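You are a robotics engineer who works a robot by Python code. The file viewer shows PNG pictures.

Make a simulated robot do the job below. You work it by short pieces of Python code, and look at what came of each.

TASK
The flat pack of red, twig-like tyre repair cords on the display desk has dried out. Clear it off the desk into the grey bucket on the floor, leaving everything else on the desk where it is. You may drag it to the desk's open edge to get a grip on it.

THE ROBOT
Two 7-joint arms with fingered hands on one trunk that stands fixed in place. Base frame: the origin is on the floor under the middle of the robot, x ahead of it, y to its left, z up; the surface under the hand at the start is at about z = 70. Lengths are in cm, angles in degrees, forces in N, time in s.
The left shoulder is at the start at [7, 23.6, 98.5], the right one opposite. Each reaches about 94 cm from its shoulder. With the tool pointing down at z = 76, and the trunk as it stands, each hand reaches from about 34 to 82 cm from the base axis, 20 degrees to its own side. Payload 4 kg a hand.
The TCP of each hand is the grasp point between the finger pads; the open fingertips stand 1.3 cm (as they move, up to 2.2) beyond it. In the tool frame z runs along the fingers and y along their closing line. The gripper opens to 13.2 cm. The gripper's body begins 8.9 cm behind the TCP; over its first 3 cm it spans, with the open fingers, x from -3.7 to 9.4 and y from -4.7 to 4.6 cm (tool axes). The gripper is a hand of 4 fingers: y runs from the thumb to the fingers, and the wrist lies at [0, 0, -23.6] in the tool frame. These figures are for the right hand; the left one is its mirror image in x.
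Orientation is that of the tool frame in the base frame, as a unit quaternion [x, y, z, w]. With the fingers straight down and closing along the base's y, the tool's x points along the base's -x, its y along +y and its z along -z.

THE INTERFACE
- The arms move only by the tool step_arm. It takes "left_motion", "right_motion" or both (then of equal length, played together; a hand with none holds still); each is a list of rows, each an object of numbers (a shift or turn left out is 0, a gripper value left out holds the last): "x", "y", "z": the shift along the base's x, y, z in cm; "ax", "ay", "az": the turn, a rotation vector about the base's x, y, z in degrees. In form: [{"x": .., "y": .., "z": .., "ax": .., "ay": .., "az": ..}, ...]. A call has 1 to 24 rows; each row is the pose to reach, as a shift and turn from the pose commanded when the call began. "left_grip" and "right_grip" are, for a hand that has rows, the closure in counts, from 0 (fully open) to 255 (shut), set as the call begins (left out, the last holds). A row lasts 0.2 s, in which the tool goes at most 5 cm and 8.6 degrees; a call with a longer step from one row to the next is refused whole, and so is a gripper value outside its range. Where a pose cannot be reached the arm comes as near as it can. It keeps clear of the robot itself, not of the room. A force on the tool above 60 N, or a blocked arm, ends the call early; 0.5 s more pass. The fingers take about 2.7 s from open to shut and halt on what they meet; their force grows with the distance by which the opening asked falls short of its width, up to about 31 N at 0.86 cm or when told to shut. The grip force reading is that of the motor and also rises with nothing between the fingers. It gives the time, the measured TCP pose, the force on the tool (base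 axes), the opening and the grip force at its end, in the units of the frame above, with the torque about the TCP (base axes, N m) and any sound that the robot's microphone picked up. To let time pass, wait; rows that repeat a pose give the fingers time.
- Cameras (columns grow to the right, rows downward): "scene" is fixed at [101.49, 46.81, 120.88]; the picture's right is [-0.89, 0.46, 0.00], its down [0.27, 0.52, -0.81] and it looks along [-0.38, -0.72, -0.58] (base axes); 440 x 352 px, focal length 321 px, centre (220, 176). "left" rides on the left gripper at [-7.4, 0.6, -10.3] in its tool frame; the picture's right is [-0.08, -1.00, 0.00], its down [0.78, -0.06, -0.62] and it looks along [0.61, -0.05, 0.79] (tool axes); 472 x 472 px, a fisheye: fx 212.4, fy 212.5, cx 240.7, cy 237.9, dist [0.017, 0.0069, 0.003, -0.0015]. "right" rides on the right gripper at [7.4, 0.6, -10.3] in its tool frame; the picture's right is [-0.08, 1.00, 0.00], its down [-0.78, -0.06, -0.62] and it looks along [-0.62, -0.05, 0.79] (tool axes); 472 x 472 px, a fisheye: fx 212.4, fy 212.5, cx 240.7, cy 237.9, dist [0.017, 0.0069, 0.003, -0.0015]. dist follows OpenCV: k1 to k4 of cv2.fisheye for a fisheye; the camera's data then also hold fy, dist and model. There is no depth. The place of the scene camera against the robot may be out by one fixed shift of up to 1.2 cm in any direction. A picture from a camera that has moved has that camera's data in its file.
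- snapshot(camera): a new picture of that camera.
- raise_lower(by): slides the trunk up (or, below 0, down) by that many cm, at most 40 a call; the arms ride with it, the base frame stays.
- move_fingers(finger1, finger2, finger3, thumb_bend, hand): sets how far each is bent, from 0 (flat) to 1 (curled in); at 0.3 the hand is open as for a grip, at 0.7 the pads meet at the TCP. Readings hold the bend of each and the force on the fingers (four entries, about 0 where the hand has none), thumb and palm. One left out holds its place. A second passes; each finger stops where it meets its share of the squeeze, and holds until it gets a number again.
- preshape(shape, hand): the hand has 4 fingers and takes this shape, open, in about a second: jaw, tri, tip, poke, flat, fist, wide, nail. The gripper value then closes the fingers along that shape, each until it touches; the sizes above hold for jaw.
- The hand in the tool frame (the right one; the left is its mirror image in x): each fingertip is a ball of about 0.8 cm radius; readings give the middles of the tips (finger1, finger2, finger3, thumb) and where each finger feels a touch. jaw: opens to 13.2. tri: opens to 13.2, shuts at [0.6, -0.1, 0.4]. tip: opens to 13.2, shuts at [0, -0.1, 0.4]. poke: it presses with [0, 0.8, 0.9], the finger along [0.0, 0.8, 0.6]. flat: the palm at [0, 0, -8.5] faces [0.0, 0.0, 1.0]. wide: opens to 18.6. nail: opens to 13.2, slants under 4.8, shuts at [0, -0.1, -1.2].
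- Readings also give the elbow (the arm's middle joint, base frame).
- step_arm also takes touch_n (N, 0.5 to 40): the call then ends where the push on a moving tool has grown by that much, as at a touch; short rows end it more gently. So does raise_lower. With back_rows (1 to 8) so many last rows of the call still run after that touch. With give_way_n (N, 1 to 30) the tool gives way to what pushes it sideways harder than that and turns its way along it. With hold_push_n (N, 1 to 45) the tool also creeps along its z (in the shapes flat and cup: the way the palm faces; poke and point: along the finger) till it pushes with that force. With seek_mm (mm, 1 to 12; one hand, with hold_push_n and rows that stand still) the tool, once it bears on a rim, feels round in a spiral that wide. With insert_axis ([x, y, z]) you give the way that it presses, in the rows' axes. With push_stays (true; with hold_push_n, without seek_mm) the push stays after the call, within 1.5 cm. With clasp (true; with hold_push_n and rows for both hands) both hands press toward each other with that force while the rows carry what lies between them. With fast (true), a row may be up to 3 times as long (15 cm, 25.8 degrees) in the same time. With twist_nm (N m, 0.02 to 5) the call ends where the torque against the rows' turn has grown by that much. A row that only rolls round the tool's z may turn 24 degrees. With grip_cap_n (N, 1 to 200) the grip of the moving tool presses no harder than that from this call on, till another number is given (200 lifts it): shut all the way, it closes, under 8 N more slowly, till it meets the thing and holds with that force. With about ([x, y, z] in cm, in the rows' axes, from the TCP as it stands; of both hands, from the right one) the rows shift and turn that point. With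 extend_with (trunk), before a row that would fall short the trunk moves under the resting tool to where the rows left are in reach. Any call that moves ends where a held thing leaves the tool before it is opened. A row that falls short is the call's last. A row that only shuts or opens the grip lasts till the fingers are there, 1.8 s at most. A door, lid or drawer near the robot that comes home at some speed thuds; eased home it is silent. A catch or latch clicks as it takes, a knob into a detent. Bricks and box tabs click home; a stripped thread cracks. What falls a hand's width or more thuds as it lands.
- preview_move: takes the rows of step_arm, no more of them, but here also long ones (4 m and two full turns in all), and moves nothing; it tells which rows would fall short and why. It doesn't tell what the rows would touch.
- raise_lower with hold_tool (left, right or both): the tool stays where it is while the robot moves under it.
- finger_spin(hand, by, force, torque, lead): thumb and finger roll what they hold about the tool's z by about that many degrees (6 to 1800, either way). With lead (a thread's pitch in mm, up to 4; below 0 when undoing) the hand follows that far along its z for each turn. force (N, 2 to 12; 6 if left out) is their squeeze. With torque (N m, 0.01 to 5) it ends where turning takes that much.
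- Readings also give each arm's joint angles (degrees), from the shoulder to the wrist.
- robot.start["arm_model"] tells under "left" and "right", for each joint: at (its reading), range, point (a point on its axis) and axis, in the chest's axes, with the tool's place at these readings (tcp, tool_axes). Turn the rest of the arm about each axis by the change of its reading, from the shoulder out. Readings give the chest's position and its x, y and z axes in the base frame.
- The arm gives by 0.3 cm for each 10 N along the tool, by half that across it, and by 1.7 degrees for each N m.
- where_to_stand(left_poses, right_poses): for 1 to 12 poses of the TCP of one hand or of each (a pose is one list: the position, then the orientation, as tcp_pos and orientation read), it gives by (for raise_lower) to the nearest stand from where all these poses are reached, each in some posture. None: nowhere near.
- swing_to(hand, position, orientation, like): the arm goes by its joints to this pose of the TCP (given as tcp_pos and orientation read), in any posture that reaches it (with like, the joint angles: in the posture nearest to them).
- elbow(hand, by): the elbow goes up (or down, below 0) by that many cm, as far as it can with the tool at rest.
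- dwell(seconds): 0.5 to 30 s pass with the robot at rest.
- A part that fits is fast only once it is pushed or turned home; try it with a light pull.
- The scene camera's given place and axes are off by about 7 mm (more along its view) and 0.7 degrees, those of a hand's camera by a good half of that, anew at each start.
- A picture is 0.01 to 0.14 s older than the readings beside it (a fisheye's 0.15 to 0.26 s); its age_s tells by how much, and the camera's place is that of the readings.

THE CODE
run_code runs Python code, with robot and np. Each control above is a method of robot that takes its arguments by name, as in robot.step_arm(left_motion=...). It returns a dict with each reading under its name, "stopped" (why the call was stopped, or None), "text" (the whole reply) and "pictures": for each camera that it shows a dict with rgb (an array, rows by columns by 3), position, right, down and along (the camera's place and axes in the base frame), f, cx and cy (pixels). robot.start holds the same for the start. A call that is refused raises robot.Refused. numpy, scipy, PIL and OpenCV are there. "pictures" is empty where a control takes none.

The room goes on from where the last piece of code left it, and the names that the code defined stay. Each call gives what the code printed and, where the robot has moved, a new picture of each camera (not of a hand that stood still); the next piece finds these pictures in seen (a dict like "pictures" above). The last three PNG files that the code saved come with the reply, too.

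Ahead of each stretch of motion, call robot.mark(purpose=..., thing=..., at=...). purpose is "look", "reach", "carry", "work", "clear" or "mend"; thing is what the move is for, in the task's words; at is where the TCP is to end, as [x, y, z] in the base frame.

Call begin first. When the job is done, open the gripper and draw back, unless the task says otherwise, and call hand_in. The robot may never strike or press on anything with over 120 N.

Request:
begin()

```text
The code runs in /workdir/runs/start0.
time: 0.0
left_tcp_pos: [55.99, -1.08, 99.12]
left_orientation: [0.0, 1.0, 0.001, -0.001]
left_ft_force: [-0.3, 0.5, 1.1]
left_wrist_torque: [-0.03, 0.01, -0.01]
left_width: 13.17
left_grip_force: 0.1
left_shape: jaw
left_bend: [0.3, 0.3, 0.3, 0.3]
left_finger forces: [0.0, 0.0, 0.0, 0.1, 0.1, 0.0]
left_fingertips: [[-2.27, 7.39, 0.48], [0.02, 7.34, 0.55], [2.37, 7.42, 0.51], [0.06, -7.52, 0.37]]
left_joint angles: [142.7, -12.6, -134.7, 57.6, -81.0, 71.8, -126.8]
left_elbow: [28.78, 13.59, 123.51]
right_tcp_pos: [39.67, -42.64, 90.98]
right_orientation: [0.0, 1.0, 0.0, -0.001]
right_ft_force: [0.3, -0.2, -0.4]
right_wrist_torque: [-0.02, 0.0, -0.02]
right_width: 13.19
right_grip_force: 0.1
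right_shape: jaw
right_bend: [0.3, 0.3, 0.3, 0.3]
right_finger forces: [0.0, 0.0, 0.1, 0.1, 0.0, 0.0]
right_fingertips: [[2.27, 7.39, 0.51], [-0.01, 7.4, 0.47], [-2.3, 7.4, 0.48], [-0.01, -7.52, 0.41]]
right_joint angles: [-0.5, 132.6, 12.8, 114.8, -78.6, 42.7, 34.6]
right_elbow: [10.47, -48.57, 122.7]
trunk travel left (down, up): [-46.4, 47.6]
chest position: [0.27, -0.24, 98.45]
chest axes: [[1.0, -0.0002, -0.0029], [0.0002, 1.0, 0.0018], [0.0029, -0.0018, 1.0]]
at 0 s; pictures: scene, right, left
```

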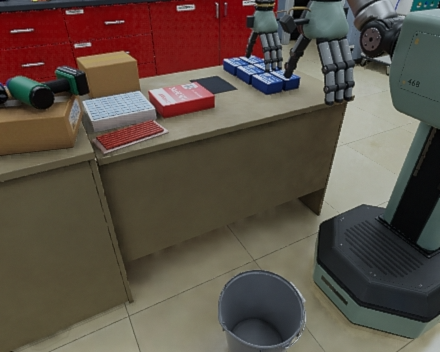

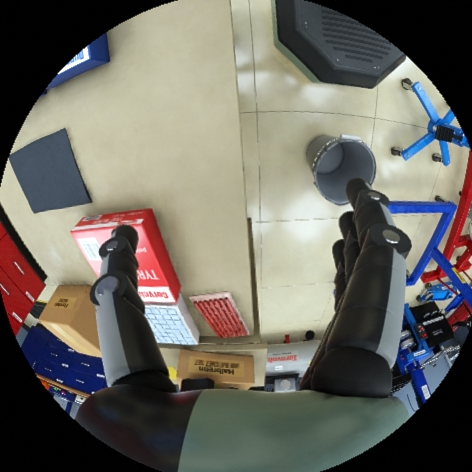

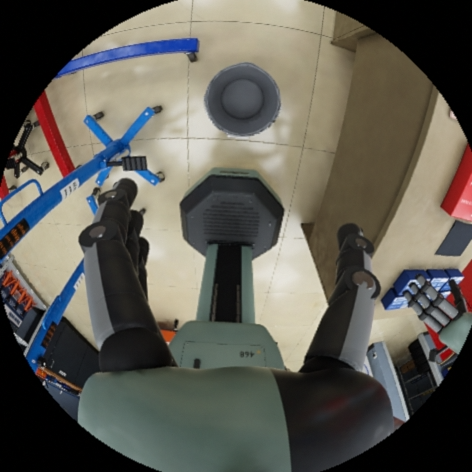

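```python
import numpy as np, cv2
from PIL import Image
P=robot.start['pictures']
for k,p in P.items():
    print(k,{a:(np.round(b,3).tolist() if not isinstance(b,(str,type(None))) else b) for a,b in p.items() if a!='rgb'})
def save(img,name,s=2,box=None):
    im=Image.fromarray(np.asarray(img).astype(np.uint8))
    if box: im=im.crop(box)
    im=im.resize((int(im.width*s),int(im.height*s)),Image.BICUBIC); im.save(name)
save(P['scene']['rgb'],'s.png',3)
save(P['right']['rgb'],'r.png',2.5)
save(P['left']['rgb'],'l.png',2.5)
print(robot.start['arm_model'])
print(robot.start.keys())
```

```text
scene {'position': [101.49, 46.81, 120.88], 'right': [-0.885, 0.465, 0.0], 'down': [0.272, 0.518, -0.811], 'along': [-0.377, -0.718, -0.585], 'f': 320.8, 'cx': 220.0, 'cy': 176.0, 'age_s': 0.058}
right {'position': [32.26, -42.06, 101.15], 'right': [0.078, 0.997, 0.002], 'down': [0.786, -0.063, 0.616], 'along': [0.614, -0.047, -0.788], 'f': 212.4, 'cx': 240.7, 'cy': 237.9, 'fy': 212.5, 'dist': [0.017, 0.007, 0.003, -0.002], 'model': 'fisheye', 'age_s': 0.225}
left {'position': [63.4, -0.52, 109.41], 'right': [0.076, -0.997, -0.001], 'down': [-0.784, -0.061, 0.618], 'along': [-0.617, -0.046, -0.786], 'f': 212.4, 'cx': 240.7, 'cy': 237.9, 'fy': 212.5, 'dist': [0.017, 0.007, 0.003, -0.002], 'model': 'fisheye', 'age_s': 0.199}
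{'left': {'at': [142.66, -12.63, -134.72, 57.55, -81.03, 71.75, -126.79], 'range': [[-66.0, 170.0], [-23.0, 147.0], [-147.0, 147.0], [2.0, 144.0], [-84.0, 84.0], [-115.0, 115.0], [-172.0, 172.0]], 'point': [[6.72, 16.41, 0.02], [6.72, 23.73, 0.0], [12.86, 21.47, 8.11], [28.66, 14.01, 25.31], [49.34, -5.08, 27.04], [55.32, -0.62, 24.59], [55.34, -0.63, 19.09]], 'axis': [[0.0, -1.0, 0.0018], [-0.7968, 0.0011, 0.6042], [-0.5896, 0.2172, -0.778], [0.6591, 0.6861, -0.308], [-0.2471, -0.1893, -0.9503], [-0.5988, 0.8009, -0.0038], [-0.0039, 0.0019, 1.0]], 'slides': [False, False, False, False, False, False, False], 'tcp': [55.41, -0.66, 0.96], 'tool_axes': [[-1.0, 0.0001, -0.0039], [0.0001, 1.0, -0.0019], [0.0039, -0.0019, -1.0]]}, 'right': {'at': [-0.52, 132.61, 12.8, 114.82, -78.58, 42.68, 34.55], 'range': [[-66.0, 170.0], [-23.0, 147.0], [-147.0, 147.0], [2.0, 144.0], [-84.0, 84.0], [-115.0, 115.0], [-172.0, 172.0]], 'point': [[6.72, -16.05, 0.08], [6.72, -23.37, 0.09], [6.76, -31.03, 7.16], [9.93, -48.42, 24.14], [36.0, -37.85, 22.29], [39.04, -42.25, 16.55], [39.07, -42.27, 11.05]], 'axis': [[0.0, -1.0, 0.0018], [-1.0, 0.0, 0.0063], [0.0042, -0.7348, 0.6783], [-0.2171, 0.6615, 0.7179], [0.4135, -0.6038, 0.6815], [0.8237, 0.567, 0.0025], [0.0048, -0.0026, -1.0]], 'slides': [False, False, False, False, False, False, False], 'tcp': [39.16, -42.31, -7.09], 'tool_axes': [[-1.0, 0.0002, -0.0048], [0.0002, 1.0, -0.0026], [0.0048, -0.0026, -1.0]]}}
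dict_keys(['stopped', 'text', 'time', 'left_tcp_pos', 'left_orientation', 'left_ft_force', 'left_wrist_torque', 'left_width', 'left_grip_force', 'left_shape', 'left_bend', 'left_finger forces', 'left_fingertips', 'left_joint angles', 'left_elbow', 'right_tcp_pos', 'right_orientation', 'right_ft_force', 'right_wrist_torque', 'right_width', 'right_grip_force', 'right_shape', 'right_bend', 'right_finger forces', 'right_fingertips', 'right_joint angles', 'right_elbow', 'trunk travel left (down, up)', 'chest position', 'chest axes', 'pictures', 'arm_model'])
at 0 s; pictures: s.png, r.png, l.png
```

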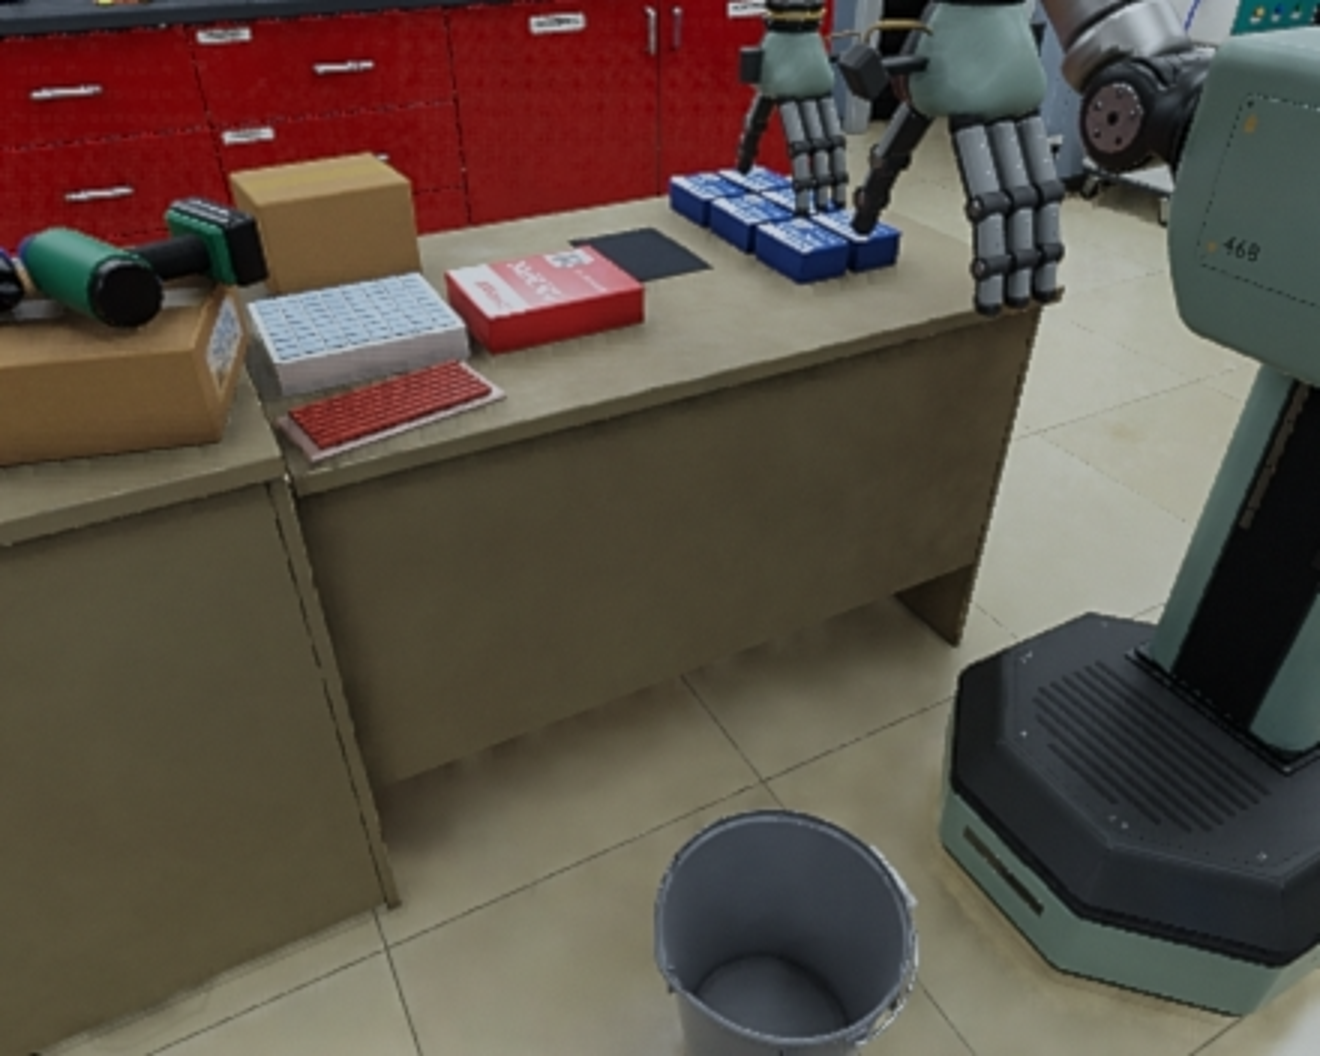

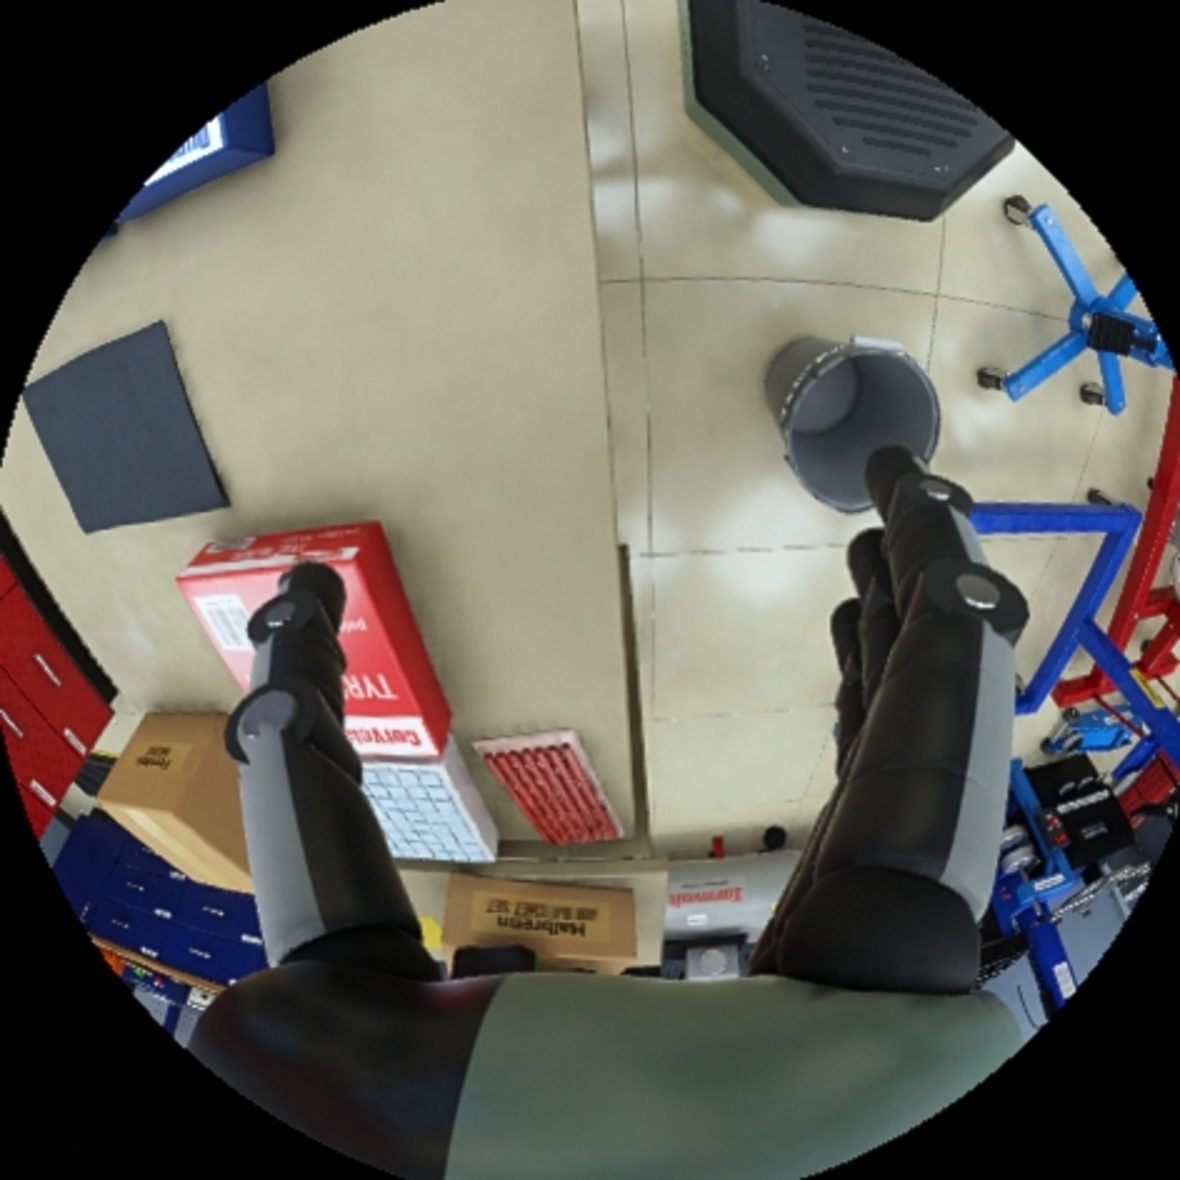

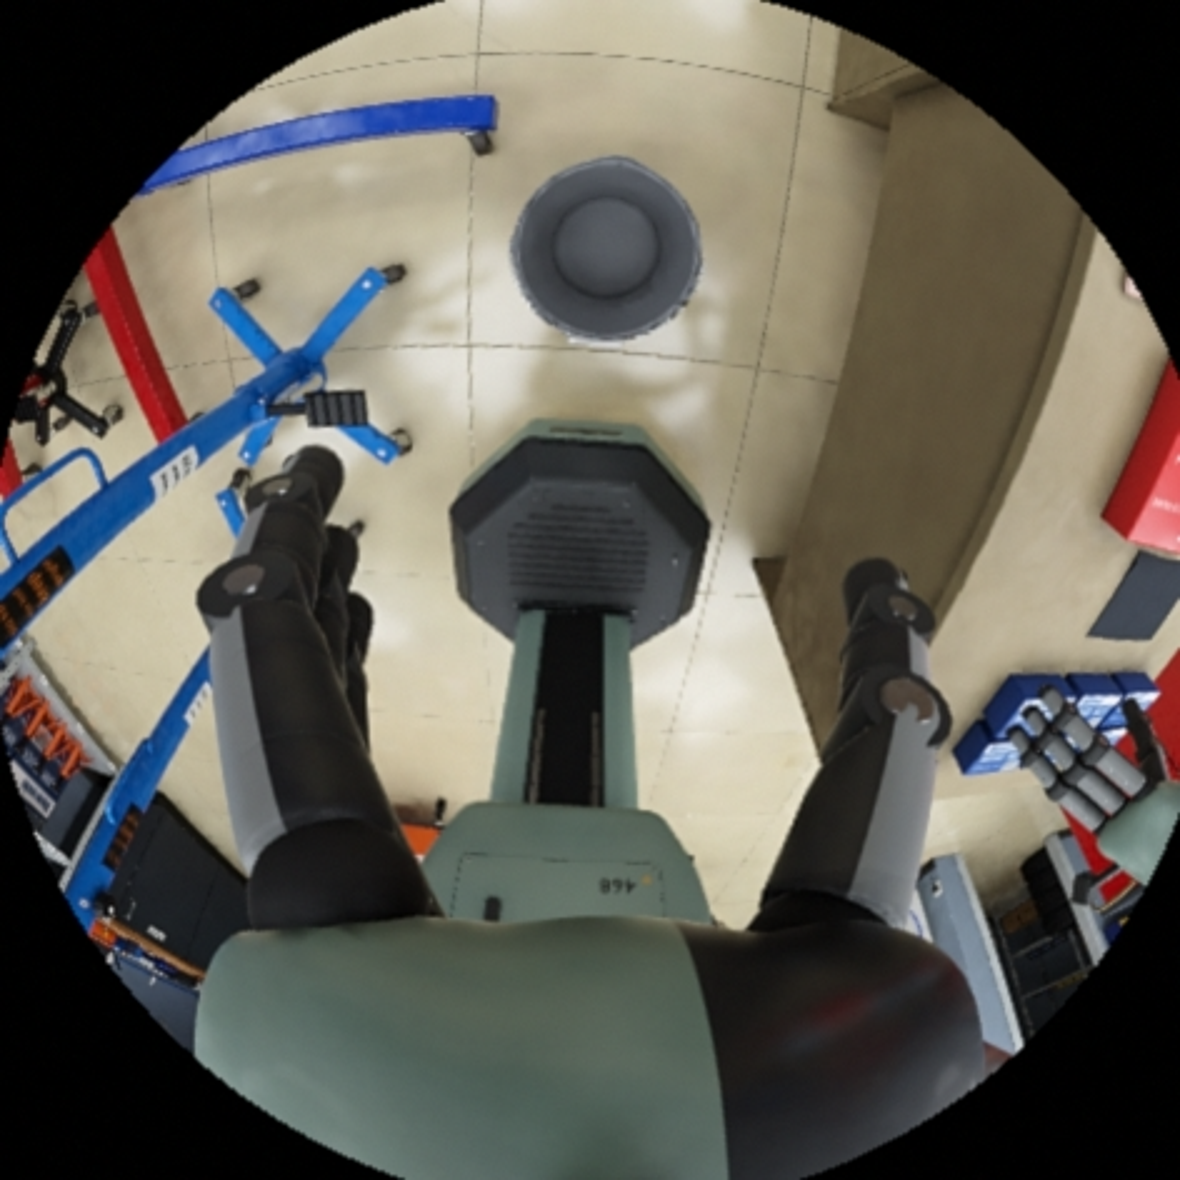

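```python
from scipy.spatial.transform import Rotation as Rot
def ray(p,u,v):
    x=(u-p['cx'])/p['f']; y=(v-p['cy'])/p.get('fy',p['f'])
    if p.get('model')=='fisheye':
        r=np.hypot(x,y); th=r; k=p['dist']
        for _ in range(20):
            f=th*(1+k[0]*th**2+k[1]*th**4+k[2]*th**6+k[3]*th**8)-r
            df=1+3*k[0]*th**2+5*k[1]*th**4+7*k[2]*th**6+9*k[3]*th**8
            th-=f/df
        s=np.sin(th)/r if r>1e-9 else 1
        d=np.array([x*s,y*s,np.cos(th)])
    else: d=np.array([x,y,1.])
    D=d[0]*np.array(p['right'])+d[1]*np.array(p['down'])+d[2]*np.array(p['along'])
    return np.array(p['position'],float),D/np.linalg.norm(D)
def onz(p,u,v,z):
    o,d=ray(p,u,v); return o+d*(z-o[2])/d[2]
def proj(p,X):
    w=np.array(X,float)-np.array(p['position']); d=np.array([w@np.array(p['right']),w@np.array(p['down']),w@np.array(p['along'])])
    if p.get('model')=='fisheye':
        r=np.hypot(d[0],d[1]); th=np.arctan2(r,d[2]); k=p['dist']
        td=th*(1+k[0]*th**2+k[1]*th**4+k[2]*th**6+k[3]*th**8)
        return np.array([p['cx']+p['f']*td*d[0]/r,p['cy']+p['fy']*td*d[1]/r])
    return np.array([p['cx']+p['f']*d[0]/d[2],p['cy']+p['f']*d[1]/d[2]])
def tri(*obs):
    A=np.zeros((3,3));b=np.zeros(3);R=[]
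    for p,u,v in obs:
        o,d=ray(p,u,v);M=np.eye(3)-np.outer(d,d);A+=M;b+=M@o;R.append((M,o))
    X=np.linalg.solve(A,b); return X,[round(float(np.linalg.norm(M@(X-o))),2) for M,o in R]
save(P['scene']['rgb'],'s.png',10,(70,85,190,175))
save(P['right']['rgb'],'r.png',10,(160,270,280,370))
save(P['left']['rgb'],'l.png',8,(180,40,310,160))
```

```text
at 0 s; pictures: s.png, r.png, l.png
```

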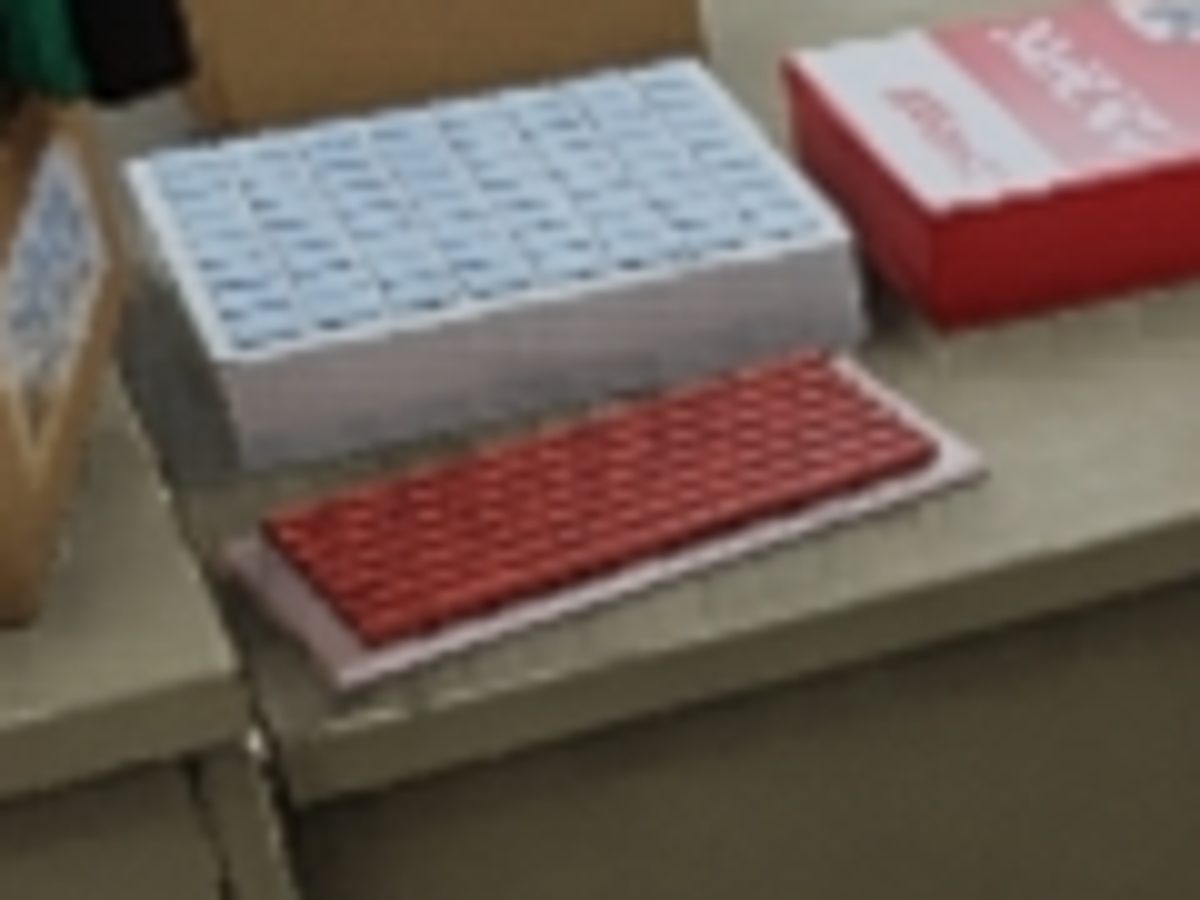

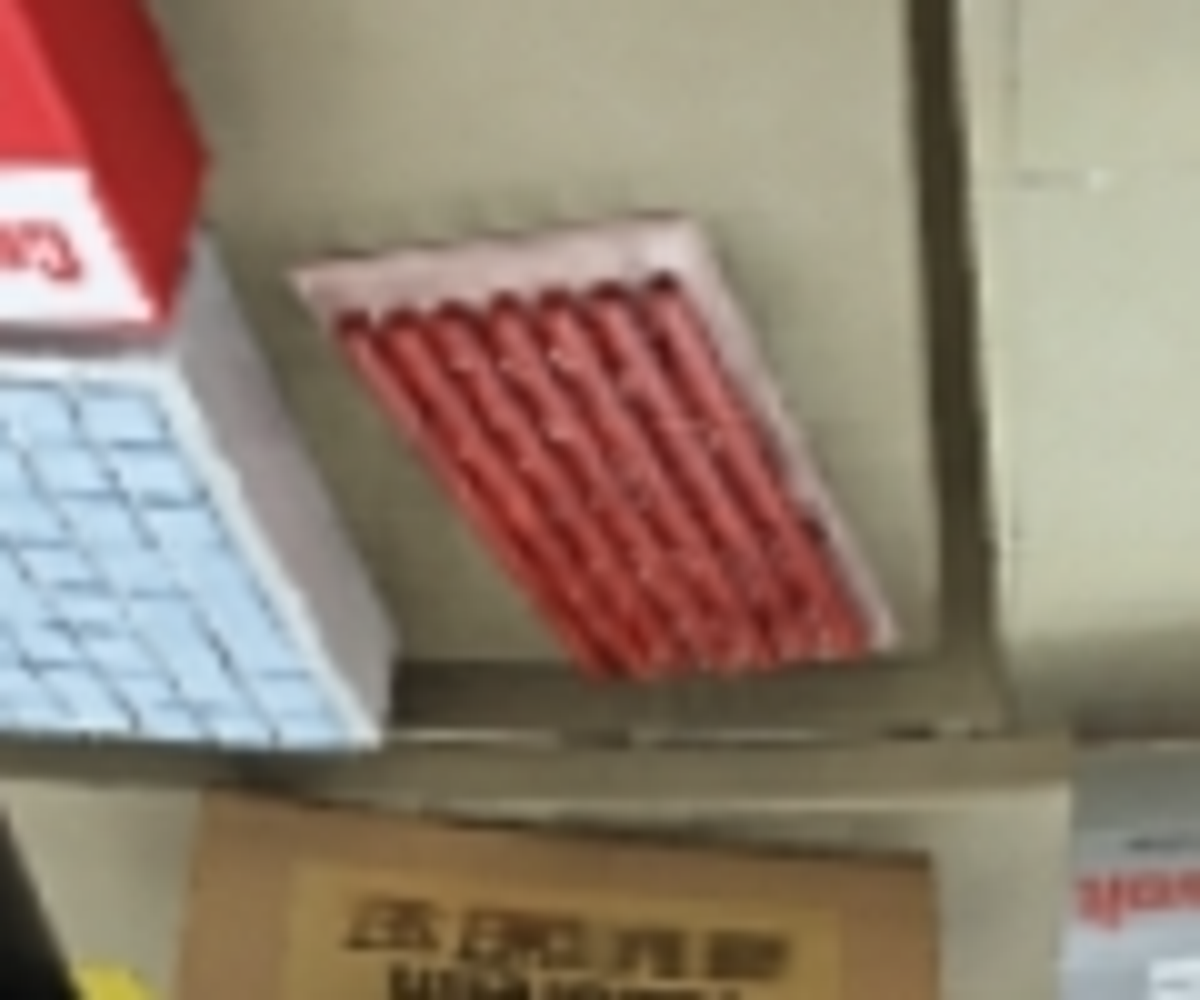

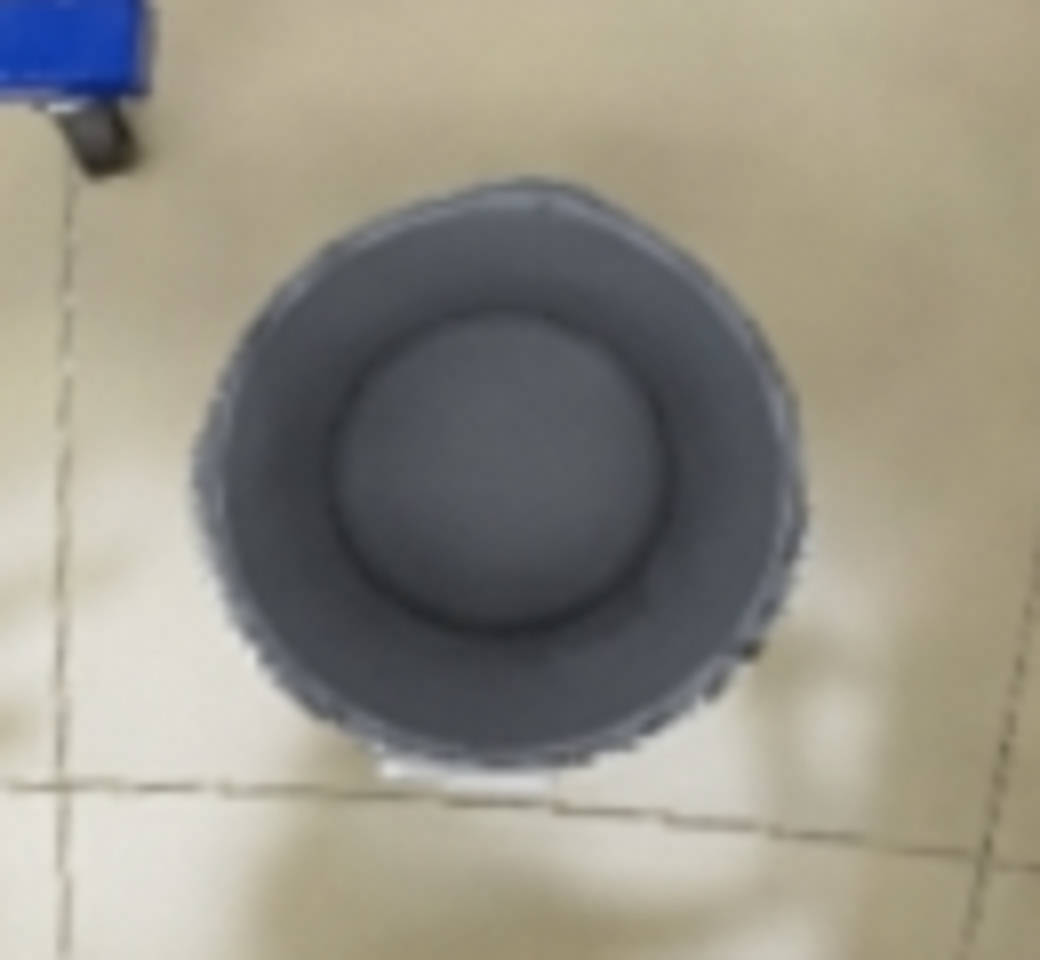

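```python
S,R,L=P['scene'],P['right'],P['left']
s=lambda x,y:(S,70+x/10,85+y/10)
r=lambda x,y:(R,160+x/10,270+y/10)
np.set_printoptions(precision=2,suppress=True)
print('near-open',tri(s(988,468),r(695,218)))
print('far-open',tri(s(340,690),r(900,642)))
print('near-in cord',tri(s(828,350),r(340,322)))
print('far-in cord',tri(s(262,524),r(590,682)))
print('far-open cord',tri(s(368,642),r(865,645)))
print('near-open cord',tri(s(938,445),r(675,285)))
print('white top far',tri(s(220,362),r(378,745)))
print('white top near',tri(s(850,232),r(170,358)))
print('white bot far',tri(s(245,470),r(395,650)))
print('red top corner',tri(s(935,212),r(160,322)))
print('red bot corner',tri(s(945,332),r(210,160)))
print('far desk top corner',tri(s(240,672),r(1070,790)))
for z in (70,70.5):
  print(z)
  for n,q in dict(a=s(988,468),b=s(340,690),c=s(222,548),d=s(835,350),e1=s(285,735),e2=s(1200,510),A=r(695,218),B=r(900,642),D=r(290,275),E1=r(908,0),E2=r(940,640),E3=(R,598/2.5,270/2.5),E4=(R,577/2.5,0)).items():
    print(n,onz(*q,z))
```

```text
near-open (array([ 72.02, -47.51,  69.81]), [0.57, 0.57])
far-open (array([ 94.42, -43.58,  69.89]), [0.82, 0.82])
near-in cord (array([ 74.48, -56.67,  70.87]), [0.57, 0.57])
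far-in cord (array([ 94.66, -53.46,  70.89]), [0.83, 0.83])
far-open cord (array([ 93.17, -44.65,  70.61]), [0.76, 0.76])
near-open cord (array([ 73.45, -48.14,  70.73]), [0.55, 0.55])
white top far (array([ 94.13, -60.05,  73.58]), [0.7, 0.7])
white top near (array([ 72.2 , -59.94,  73.57]), [0.53, 0.53])
white bot far (array([ 94.32, -59.84,  69.86]), [0.91, 0.91])
red top corner (array([ 69.36, -59.03,  74.31]), [0.74, 0.74])
red bot corner (array([ 69.52, -58.85,  69.57]), [0.63, 0.63])
far desk top corner (array([ 97.31, -38.45,  74.17]), [0.84, 0.84])
70
a [ 72.09 -46.13  70.  ]
b [ 94.22 -41.85  70.  ]
c [ 95.81 -52.43  70.  ]
d [ 73.82 -57.12  70.  ]
e1 [ 96.16 -40.05  70.  ]
e2 [ 66.96 -40.14  70.  ]
A [ 72.55 -47.85  70.  ]
B [ 95.82 -44.01  70.  ]
D [ 74.49 -58.41  70.  ]
E1 [ 65.33 -42.45  70.  ]
E2 [ 95.82 -42.72  70.  ]
E3 [ 33.99 -42.35  70.  ]
E4 [ 18.2  -42.17  70.  ]
70.5
a [ 72.38 -45.21  70.5 ]
b [ 94.29 -40.98  70.5 ]
c [ 95.87 -51.46  70.5 ]
d [ 74.09 -56.1   70.5 ]
e1 [ 96.22 -39.19  70.5 ]
e2 [ 67.3  -39.28  70.5 ]
A [ 71.9  -47.76  70.5 ]
B [ 94.8  -43.98  70.5 ]
D [ 73.81 -58.15  70.5 ]
E1 [ 64.8  -42.44  70.5 ]
E2 [ 94.8  -42.71  70.5 ]
E3 [ 33.97 -42.35  70.5 ]
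E4 [ 18.42 -42.16  70.5 ]
at 0 s; pictures: none, as the robot has not moved
```

```python
from scipy.optimize import least_squares
l=lambda x,y:(L,180+x/8,40+y/8)
rimL=[l(520,203),l(225,480),l(500,748),l(783,490),l(310,280),l(705,285),l(300,675),l(700,675)]
s3=lambda x,y:(S,x/3,y/3)
rimS=[s3(785,820),s3(665,920),s3(790,1043),s3(908,945),s3(700,848),s3(870,858),s3(700,1003),s3(880,1010)]
r25=lambda x,y:(R,x/2.5,y/2.5)
rimR=[r25(868,350),r25(789,430),r25(850,505),r25(935,420),r25(812,375),r25(915,370),r25(808,478)]
def res(v,obs): return [np.hypot(*(onz(*o,v[2])[:2]-v[:2]))-v[3] for o in obs]
for obs in (rimL+rimS+rimR,rimL+rimR,rimL+rimS):
    f=least_squares(res,[62,-1,27,13],args=(obs,));print(f.x,np.abs(f.fun).max())
bot=[l(510,312),l(335,470),l(505,632),l(672,470)]
print([onz(*o,0.6) for o in bot])
print('red box',onz(*r25(382,520),70),onz(*r25(452,715),70), onz(*r25(178,578),74.3))
print('mat',[onz(*r25(*q),70) for q in [(162,320),(230,505),(85,533)]])
print('blue',onz(*r25(273,152),70))
print('desk panel',onz(*s3(395,905),0),onz(*s3(958,645),0))
AM=robot.start['arm_model']
def fk(q,hand='right',chest=None):
    m=AM[hand]; T=np.eye(4); pts=[]
    for i in range(7):
        a=np.array(m['axis'][i]);a=a/np.linalg.norm(a);p=np.array(m['point'][i])
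        pts.append((T@np.r_[p,1])[:3])
        Rm=Rot.from_rotvec(a*np.radians(q[i]-m['at'][i])).as_matrix()
        A=np.eye(4);A[:3,:3]=Rm;A[:3,3]=p-Rm@p;T=T@A
    C=np.array(robot.start['chest axes']).T; c=np.array(robot.start['chest position'] if chest is None else chest)
    pos=c+C@(T@np.r_[m['tcp'],1])[:3]; Rt=C@T[:3,:3]@np.array(m['tool_axes']).T
    return pos,Rt,np.array([c+C@p for p in pts])
print(fk(AM['right']['at']))
```

```text
[61.45 -1.02 23.9  13.36] 1.187271568992994
[61.53 -1.44 24.69 13.29] 0.722087985923384
[61.11 -1.11 23.22 13.41] 0.6526974907969478
[array([71.38, -1.17,  0.6 ]), array([60.98,  8.39,  0.6 ]), array([51.46, -2.46,  0.6 ]), array([ 62.59, -11.52,   0.6 ])]
red box [ 48.58 -58.92  70.  ] [ 69.85 -59.25  70.  ] [ 48.87 -76.54  74.3 ]
mat [array([ 30.56, -71.82,  70.  ]), array([ 45.5 , -71.75,  70.  ]), array([ 45.16, -92.4 ,  70.  ])]
blue [ 23.01 -60.14  70.  ]
desk panel [ 97.89 -39.38   0.  ] [ -7.87 -43.66  -0.  ]
(array([ 39.4 , -42.55,  91.17]), array([[-1.,  0.,  0.],
       [ 0.,  1., -0.],
       [-0., -0., -1.]]), array([[  6.99, -16.29,  98.48],
       [  6.99, -23.61,  98.48],
       [  7.04, -31.28, 105.53],
       [ 10.26, -48.71, 122.47],
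       [ 36.33, -38.14, 120.57],
       [ 39.35, -42.53, 114.81],
       [ 39.36, -42.54, 109.31]]))
at 0 s; pictures: none, as the robot has not moved
```

```python
R0=Rot.from_quat([0,1,0,0])
def Rdrag(psi,t,roll=0): return Rot.from_euler('z',psi,degrees=True)*Rot.from_euler('y',-t,degrees=True)*Rot.from_euler('x',roll,degrees=True)*R0
def Rpinch(a,p=0,over=True):
    a,p=np.radians([a,p]); z=np.array([np.cos(a)*np.cos(p),-np.sin(a)*np.cos(p),-np.sin(p)]); x=np.array([np.sin(a),np.cos(a),0])*(1 if over else -1); y=np.cross(z,x)
    return Rot.from_matrix(np.c_[x,y,z])
def row(p0,Ra,p,Rb):
    d=np.array(p,float)-p0; rv=np.degrees((Rb*Ra.inv()).as_rotvec())
    return dict(x=float(d[0]),y=float(d[1]),z=float(d[2]),ax=float(rv[0]),ay=float(rv[1]),az=float(rv[2]))
st=robot.start
p0=np.array(st['right_tcp_pos']);Q0=Rot.from_quat(st['right_orientation'])
for t in (28,33,38):
    o=robot.preview_move(right_motion=[row(p0,Q0,[80,-50,80],Rdrag(-20,t)),row(p0,Q0,[85,-50.5,72.3],Rdrag(-20,t))]);print(t,o['text'])
for over in (True,False):
  for xx,a in ((56,50),(64,45),(70,40)):
    seq=[([80,-50,80],Rdrag(-20,38)),([85,-50.5,72.3],Rdrag(-20,38)),([xx+8,-46,72.3],Rdrag(-60,38)),([xx+4,-40,80],Rdrag(-60,38)),([xx-5,-32,72],Rpinch(a,0,over)),([xx,-38.5,70.5],Rpinch(a,0,over))]
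    o=robot.preview_move(right_motion=[row(p0,Q0,*q) for q in seq]);print(over,xx,a,o['text'])
print({k:v for k,v in o.items() if k!='text'})
```

```text
28 right hand would fall short: row 1, 2 (row 1: joint 1, 2 at its end (1 is at the shoulder); short by 2.3 cm and 2.0 degrees; no clear posture reaches the last pose from here; it does with the tool turned by [-10.0, -28.0, 0.0] degrees about the base axes; with extend_with the robot looks for a place from which the rows are in reach)
right fingertips at the last pose, as now bent (base frame): [[85.8, -42.8, 70.9], [87.7, -43.5, 72.0], [89.6, -44.2, 73.1], [82.5, -57.5, 72.1]]
33 right hand would fall short: row 2 (row 2: joint 1, 2 at its end (1 is at the shoulder); short by 8.1 cm and 0.0 degrees; another posture of the arm reaches the last pose; with extend_with the robot looks for a place from which the rows are in reach)
right fingertips at the last pose, as now bent (base frame): [[85.9, -42.9, 70.7], [87.7, -43.6, 72.0], [89.5, -44.2, 73.2], [82.5, -57.5, 72.1]]
38 right hand would fall short: row 2 (row 2: joint 1, 2 at its end (1 is at the shoulder); short by 5.8 cm and 0.0 degrees; another posture of the arm reaches the last pose; with extend_with the robot looks for a place from which the rows are in reach)
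right fingertips at the last pose, as now bent (base frame): [[86.0, -42.9, 70.6], [87.7, -43.6, 72.0], [89.4, -44.2, 73.4], [82.6, -57.5, 72.1]]
True 56 50 right hand would fall short: row 2, 3, 5, 6 (row 2: joint 1, 2 at its end (1 is at the shoulder); short by 5.8 cm and 0.0 degrees; another posture of the arm reaches the last pose; with extend_with the robot looks for a place from which the rows are in reach)
right fingertips at the last pose, as now bent (base frame): [[58.0, -37.3, 78.0], [56.2, -38.8, 78.0], [54.5, -40.3, 78.0], [56.2, -38.7, 63.1]]
True 64 45 right hand would fall short: row 2, 3, 4, 5, 6 (row 2: joint 1, 2 at its end (1 is at the shoulder); short by 5.8 cm and 0.0 degrees; another posture of the arm reaches the last pose; with extend_with the robot looks for a place from which the rows are in reach)
right fingertips at the last pose, as now bent (base frame): [[65.9, -37.1, 78.0], [64.3, -38.8, 78.0], [62.6, -40.4, 78.0], [64.2, -38.7, 63.1]]
True 70 40 right hand would fall short: row 2, 3, 4, 5, 6 (row 2: joint 1, 2 at its end (1 is at the shoulder); short by 5.8 cm and 0.0 degrees; another posture of the arm reaches the last pose; with extend_with the robot looks for a place from which the rows are in reach)
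right fingertips at the last pose, as now bent (base frame): [[71.8, -37.0, 78.0], [70.3, -38.7, 78.0], [68.8, -40.5, 78.0], [70.2, -38.7, 63.1]]
False 56 50 right hand would fall short: row 2, 3, 5, 6 (row 2: joint 1, 2 at its end (1 is at the shoulder); short by 5.8 cm and 0.0 degrees; another posture of the arm reaches the last pose; with extend_with the robot looks for a place from which the rows are in reach)
right fingertips at the last pose, as now bent (base frame): [[54.5, -40.3, 63.2], [56.2, -38.8, 63.2], [58.0, -37.3, 63.2], [56.2, -38.7, 78.1]]
False 64 45 right hand would fall short: row 2, 3, 4, 5, 6 (row 2: joint 1, 2 at its end (1 is at the shoulder); short by 5.8 cm and 0.0 degrees; another posture of the arm reaches the last pose; with extend_with the robot looks for a place from which the rows are in reach)
right fingertips at the last pose, as now bent (base frame): [[62.6, -40.4, 63.2], [64.3, -38.8, 63.2], [65.9, -37.1, 63.2], [64.2, -38.7, 78.1]]
False 70 40 right hand would fall short: row 2, 3, 4, 5, 6 (row 2: joint 1, 2 at its end (1 is at the shoulder); short by 5.8 cm and 0.0 degrees; another posture of the arm reaches the last pose; with extend_with the robot looks for a place from which the rows are in reach)
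right fingertips at the last pose, as now bent (base frame): [[68.8, -40.5, 63.2], [70.3, -38.7, 63.2], [71.8, -37.0, 63.2], [70.2, -38.7, 78.1]]
{'stopped': None, 'right hand would fall short': 'row 2, 3, 4, 5, 6 (row 2: joint 1, 2 at its end (1 is at the shoulder); short by 5.8 cm and 0.0 degrees; another posture of the arm reaches the last pose; with extend_with the robot looks for a place from which the rows are in reach)', 'right fingertips at the last pose, as now bent (base frame)': [[68.8, -40.5, 63.2], [70.3, -38.7, 63.2], [71.8, -37.0, 63.2], [70.2, -38.7, 78.1]], 'pictures': {}}
at 0 s; pictures: scene
```

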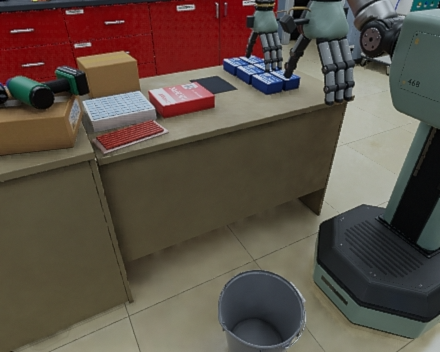

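```python
rng=np.random.default_rng(0)
def ik(p,Rq,q0,hand='right',dz=0,w=0.003,margin=3):
    lo,hi=np.array(AM[hand]['range']).T; ch=np.array(robot.start['chest position'])+[0,0,dz]
    Rm=Rq.as_matrix()
    def f(q):
        a,B,_=fk(q,hand,ch)
        return np.r_[a-p,30*Rot.from_matrix(B@Rm.T).as_rotvec(),w*(q-q0)]
    s=least_squares(f,np.clip(q0,lo+margin+.1,hi-margin-.1),bounds=(lo+margin,hi-margin),max_nfev=60)
    return s.x,np.linalg.norm(s.fun[:6]),fk(s.x,hand,ch)[2]
def sols(p,Rq,hand='right',dz=0,n=24):
    lo,hi=np.array(AM[hand]['range']).T; out=[]
    for i in range(n):
        q,e,pts=ik(np.array(p,float),Rq,rng.uniform(lo,hi),hand,dz,w=0.0005)
        if e<0.2: out.append((q,pts[3]))
    out.sort(key=lambda a:(a[0][1]>90,a[1][2]))
    for q,e in out: print('  ',np.round(q),'elbow',np.round(e))
print('drag start');sols([85,-50.5,72.3],Rdrag(-20,35))
print('pinch over');sols([64,-38.5,70.5],Rpinch(45))
print('pinch under');sols([64,-38.5,70.5],Rpinch(45,0,False))
```

```text
drag start
   [ 66.  19.   4.  34.  -7. -66. -80.] elbow [ 38. -35.  88.]
   [ 66.  19.   4.  34.  -8. -66. -80.] elbow [ 38. -35.  88.]
   [ 66.  21.   1.  33. -13. -65. -74.] elbow [ 38. -36.  88.]
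   [ 68.  23.  -3.  31. -20. -63. -66.] elbow [ 38. -37.  89.]
   [ 73.  25. -14.  24. -32. -56. -50.] elbow [ 38. -38.  92.]
   [ 76.  26. -22.  19. -37. -51. -44.] elbow [ 39. -38.  94.]
   [ 78.  26. -25.  16. -38. -48. -42.] elbow [ 39. -38.  95.]
   [  89.   17. -143.    5.  -38.   35.   44.] elbow [ 41. -32.  95.]
   [  81.   12.   33.   12.   39.  -45. -137.] elbow [ 41. -32.  96.]
   [  81.   12.   34.   12.   39.  -45. -137.] elbow [ 41. -33.  96.]
   [  84.   14.   35.    5.   38.  -41. -136.] elbow [ 40. -34.  98.]
   [  93.   21. -141.   17.  -38.   29.   45.] elbow [ 40. -34.  98.]
   [  95.   22. -144.   20.  -36.   28.   48.] elbow [ 40. -35.  99.]
   [ 95.  15. 139.  21.  35.  28. 134.] elbow [ 40. -35.  99.]
   [ 96.  15. 142.  24.  33.  29. 131.] elbow [ 40. -34. 100.]
   [ 97.  14. 144.  25.  31.  29. 128.] elbow [ 40. -34. 100.]
pinch over
   [  7. -20.   7. 101.  37.   1. -26.] elbow [ 14. -12.  66.]
   [  7. -20.   7. 101.  37.   1. -26.] elbow [ 14. -12.  66.]
   [ 17.  18. -37.  94.  81. -25.  -3.] elbow [ 19. -32.  67.]
   [ 17.  18. -37.  94.  81. -25.  -3.] elbow [ 19. -32.  67.]
   [  63.   44.  -90.   98.  -59. -112.  167.] elbow [ 31. -46.  86.]
   [  63.   44.  -90.   98.  -59. -112.  167.] elbow [ 31. -46.  86.]
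   [  71.   45. -102.  100.  -43. -109.  158.] elbow [ 32. -46.  89.]
   [  76.   45. -111.  101.  -31. -108.  151.] elbow [ 32. -46.  91.]
   [  84.   43. -125.  102.  -10. -107.  139.] elbow [ 34. -46.  94.]
   [  88.   41. -134.  102.    6. -107.  130.] elbow [ 35. -45.  95.]
   [  88.   41. -135.  102.    8. -107.  129.] elbow [ 35. -44.  95.]
pinch under
   [  9.   3. -17.  97.  63. -12. 169.] elbow [ 15. -24.  65.]
   [  9.   3. -17.  97.  63. -12. 169.] elbow [ 15. -24.  65.]
   [  9.   3. -17.  97.  63. -12. 169.] elbow [ 15. -24.  65.]
   [  7. -20.   7. 101.  37.   1. 154.] elbow [ 14. -12.  66.]
   [  7. -20.   7. 101.  37.   1. 154.] elbow [ 14. -12.  66.]
   [  7. -20.   7. 101.  37.   1. 154.] elbow [ 14. -12.  66.]
   [  7. -20.   7. 101.  37.   1. 154.] elbow [ 14. -12.  66.]
   [  63.   44.  -90.   98.  -59. -112.  -13.] elbow [ 31. -46.  86.]
   [  63.   44.  -90.   98.  -59. -112.  -13.] elbow [ 31. -46.  86.]
   [  63.   44.  -90.   98.  -59. -112.  -13.] elbow [ 31. -46.  86.]
   [  64.   45.  -92.   98.  -56. -111.  -15.] elbow [ 31. -46.  87.]
   [  72.   45. -104.  100.  -40. -109.  -24.] elbow [ 32. -46.  89.]
   [  89.   40. -136.  102.   10. -107.  -53.] elbow [ 35. -44.  96.]
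at 0 s; pictures: none, as the robot has not moved
```

```python
from scipy.spatial.transform import Slerp
def Rhi(psi,t): return Rdrag(psi,t)*Rot.from_euler('z',180,degrees=True)
def level(Rq,a,b):
    # turn about a horizontal axis so that tool points a and b are level
    d=Rq.apply(np.array(b)-np.array(a)); h=np.array([d[0],d[1],0]); ax=np.cross(d,h); 
    if np.linalg.norm(ax)<1e-9: return Rq
    ang=np.arctan2(abs(d[2]),np.linalg.norm(h)); return Rot.from_rotvec(ax/np.linalg.norm(ax)*ang)*Rq
th=np.array([0,-4.45,1.2]);f3=np.array([-2.3,4.25,1.3])
for psi,t in ((-20,40),(-25,42),(-30,42),(-30,45)):
    Rq=level(Rhi(psi,t),th,f3); d=Rq.apply(th-f3)
    mid=np.array([84,-50.5,71.8]); tcp=mid-Rq.apply((th+f3)/2)
    q,e,pts=ik(tcp,Rq,np.array([66,19,4,34,-8,-66,100.]))
    print(psi,t,'z',Rq.apply([0,0,1]),'line',np.degrees(np.arctan2(d[1],d[0])),'tcp',tcp,'q',np.round(q),round(e,2),'wristdist',np.linalg.norm(pts[5]-pts[1]))
Rq=level(Rhi(-25,42),th,f3)
qs=np.array(AM['right']['at'])
for Rx,q0 in ((Rq,[66,19,4,34,-8,-66,100.]),(Rq,[95,22,-140,20,-36,28,-130.])):
  q1,e,_=ik(np.array([80,-48,82.]),Rx,np.array(q0));print(np.round(q1),e)
  for u in np.linspace(0,1,9):
    a,B,pts=fk(qs+(q1-qs)*u);print(round(u,2),a,'z',B[:,2],'elbow',pts[3],'wrist',pts[5])
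```

```text
-20 40 z [ 0.53 -0.33 -0.78] line 58.95866341922933 tcp [ 84.19 -50.37  73.49] q [ 60.  21.  -6.  45.  -4. -69. 101.] 0.0 wristdist 67.58876116367342
-25 42 z [ 0.53 -0.39 -0.75] line 54.309932788758886 tcp [ 84.15 -50.35  73.49] q [ 60.  21. -10.  46.   1. -69. 104.] 0.0 wristdist 67.3998185123605
-30 42 z [ 0.49 -0.44 -0.75] line 49.309932788758886 tcp [ 84.17 -50.36  73.49] q [ 62.  20. -14.  43.   5. -70. 106.] 0.0 wristdist 67.9768685871531
-30 45 z [ 0.52 -0.46 -0.72] line 49.86215926373237 tcp [ 84.1  -50.31  73.49] q [ 59.  21. -15.  47.   7. -69. 106.] 0.0 wristdist 67.10971328430843
[ 57.  22.  -7.  67.  -4. -87. 107.] 0.0015556355343509572
0.0 [ 39.4  -42.55  91.17] z [ 0. -0. -1.] elbow [ 10.26 -48.71 122.47] wrist [ 39.35 -42.53 114.81]
0.12 [ 49.12 -46.77  93.13] z [ 0.41  0.08 -0.91] elbow [  8.06 -53.77 115.95] wrist [ 39.41 -48.57 114.61]
0.25 [ 57.46 -52.13  96.85] z [ 0.73  0.07 -0.68] elbow [  7.76 -57.05 108.36] wrist [ 40.1  -53.81 112.82]
0.38 [ 63.51 -58.62 100.1 ] z [ 0.91 -0.04 -0.41] elbow [  9.53 -58.33 100.56] wrist [ 41.94 -57.64 109.73]
0.5 [ 67.65 -64.89 100.63] z [ 0.95 -0.23 -0.22] elbow [ 13.22 -57.55  93.42] wrist [ 45.27 -59.43 105.92]
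0.62 [ 71.   -68.64  97.57] z [ 0.88 -0.42 -0.2 ] elbow [ 18.42 -54.75  87.7 ] wrist [ 50.09 -58.65 102.22]
0.75 [ 74.46 -67.6   91.9 ] z [ 0.78 -0.54 -0.32] elbow [ 24.43 -50.09  83.96] wrist [ 56.   -54.94  99.51]
0.88 [ 77.87 -60.58  85.91] z [ 0.66 -0.52 -0.54] elbow [ 30.46 -43.86  82.51] wrist [ 62.2  -48.22  98.57]
1.0 [ 80. -48.  82.] z [ 0.53 -0.39 -0.75] elbow [ 35.65 -36.42  83.3 ] wrist [ 67.54 -38.71  99.81]
[ 118.   29. -144.   59.  -51.    3. -126.] 0.002990067592875044
0.0 [ 39.4  -42.55  91.17] z [ 0. -0. -1.] elbow [ 10.26 -48.71 122.47] wrist [ 39.35 -42.53 114.81]
0.12 [ 40.33 -49.69  87.43] z [ 0.16  0.19 -0.97] elbow [  5.83 -54.   115.56] wrist [ 36.52 -54.07 110.35]
0.25 [ 42.27 -52.71  80.06] z [ 0.26  0.33 -0.91] elbow [  5.25 -57.3  107.34] wrist [ 36.06 -60.58 101.47]
0.38 [ 46.16 -50.9   71.56] z [ 0.29  0.44 -0.85] elbow [  8.61 -58.42  99.93] wrist [ 39.32 -61.25  91.68]
0.5 [ 51.39 -45.82  64.46] z [ 0.26  0.48 -0.84] elbow [ 14.94 -57.41  95.19] wrist [ 45.36 -57.16  84.31]
0.62 [ 57.13 -40.73  60.25] z [ 0.21  0.42 -0.88] elbow [ 22.56 -54.52  94.21] wrist [ 52.25 -50.74  81.1 ]
0.75 [ 63.67 -38.96  60.02] z [ 0.21  0.24 -0.95] elbow [ 29.58 -50.15  97.13] wrist [ 58.62 -44.69  82.39]
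0.88 [ 71.74 -41.94  66.11] z [ 0.33 -0.05 -0.94] elbow [ 34.35 -44.71 103.21] wrist [ 63.97 -40.69  88.4 ]
1.0 [ 80. -48.  82.] z [ 0.53 -0.39 -0.75] elbow [ 35.83 -38.58 111.14] wrist [ 67.53 -38.71  99.81]
at 0 s; pictures: none, as the robot has not moved
```

```python
def follow(q,seq,n=6,dz=0,show=True):
    p,B,_=fk(q,'right',np.array(robot.start['chest position'])+[0,0,dz]);Ra=Rot.from_matrix(B)
    for pb,Rb in seq:
        sl=Slerp([0,1],Rot.concatenate([Ra,Rb]));pb=np.array(pb,float)
        for u in np.linspace(0,1,n+1)[1:]:
            q,e,pts=ik(p+(pb-p)*u,sl(u),q,dz=dz,margin=6)
            if show and (u==1 or abs(u-.5)<1e-6): print(round(u,1),np.round(q),round(e,2),'elbow',np.round(pts[3]),'wrist',np.round(pts[5]))
        p,Ra=pb,Rb
    return q
Rz=lambda a:Rot.from_euler('z',a,degrees=True)
Rq=level(Rhi(-20,40),th,f3)
def Rdown(az,t=0): # az: heading of tool y
    y=np.array([np.cos(np.radians(az)),np.sin(np.radians(az)),0]);z=np.array([0,0,-1.]);return Rot.from_matrix(np.c_[np.cross(y,z),y,z])
q=np.array([57,22,-7,67,-4,-87,107.])
seq=[([84.2,-50.4,73.5],Rq),([67,-45.3,73.5],Rz(-45)*Rq),([62,-38,80],Rz(-45)*Rq),([54,-34,72],Rpinch(40)),([60,-39,70.5],Rpinch(40)),([58,-22,73],Rpinch(40)),([61,-1.3,58],Rdown(-40))]
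q=follow(q,seq)
```

```text
0.5 [ 58.  22.  -6.  58.  -5. -79. 105.] 0.0 elbow [ 36. -36.  84.] wrist [ 70. -40.  96.]
1.0 [ 61.  21.  -6.  45.  -6. -69. 103.] 0.0 elbow [ 37. -36.  85.] wrist [ 72. -42.  92.]
0.5 [ 50.  26. -20.  69.  10. -91. 120.] 0.0 elbow [ 33. -38.  80.] wrist [ 67. -36.  92.]
1.0 [  46.   30.  -25.   81.    0. -109.  153.] 1.63 elbow [ 31. -40.  79.] wrist [ 64. -31.  91.]
0.5 [  43.   31.  -24.   89.   -0. -109.  154.] 5.81 elbow [ 30. -40.  78.] wrist [ 61. -30.  92.]
1.0 [  39.   31.  -23.   98.   -0. -109.  155.] 9.75 elbow [ 28. -41.  77.] wrist [ 58. -28.  93.]
0.5 [  53.   54.  -70.  114.   -0. -109.  142.] 7.42 elbow [ 26. -50.  85.] wrist [ 48. -22.  83.]
1.0 [  96.   48. -141.  124.   -6. -109.  142.] 4.56 elbow [ 32. -48.  99.] wrist [ 37. -22.  74.]
0.5 [  94.   45. -141.  118.   -5. -109.  143.] 2.1 elbow [ 33. -47.  98.] wrist [ 39. -23.  72.]
1.0 [  93.   44. -141.  112.   -5. -108.  144.] 0.0 elbow [ 33. -46.  97.] wrist [ 42. -24.  70.]
0.5 [  90.   40. -134.  114.   -0. -109.  134.] 3.5 elbow [ 35. -44.  96.] wrist [ 42. -18.  73.]
1.0 [  86.   36. -124.  114.   -0. -109.  127.] 7.21 elbow [ 37. -42.  95.] wrist [ 42. -12.  75.]
0.5 [  42.   20.  -61.  104.    0. -109.   90.] 1.73 elbow [ 30. -33.  74.] wrist [47. -2. 81.]
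1.0 [  35.  -13.  -18.   72.    0. -109.   62.] 0.14 elbow [ 29. -15.  73.] wrist [61. -1. 82.]
at 0 s; pictures: none, as the robot has not moved
```

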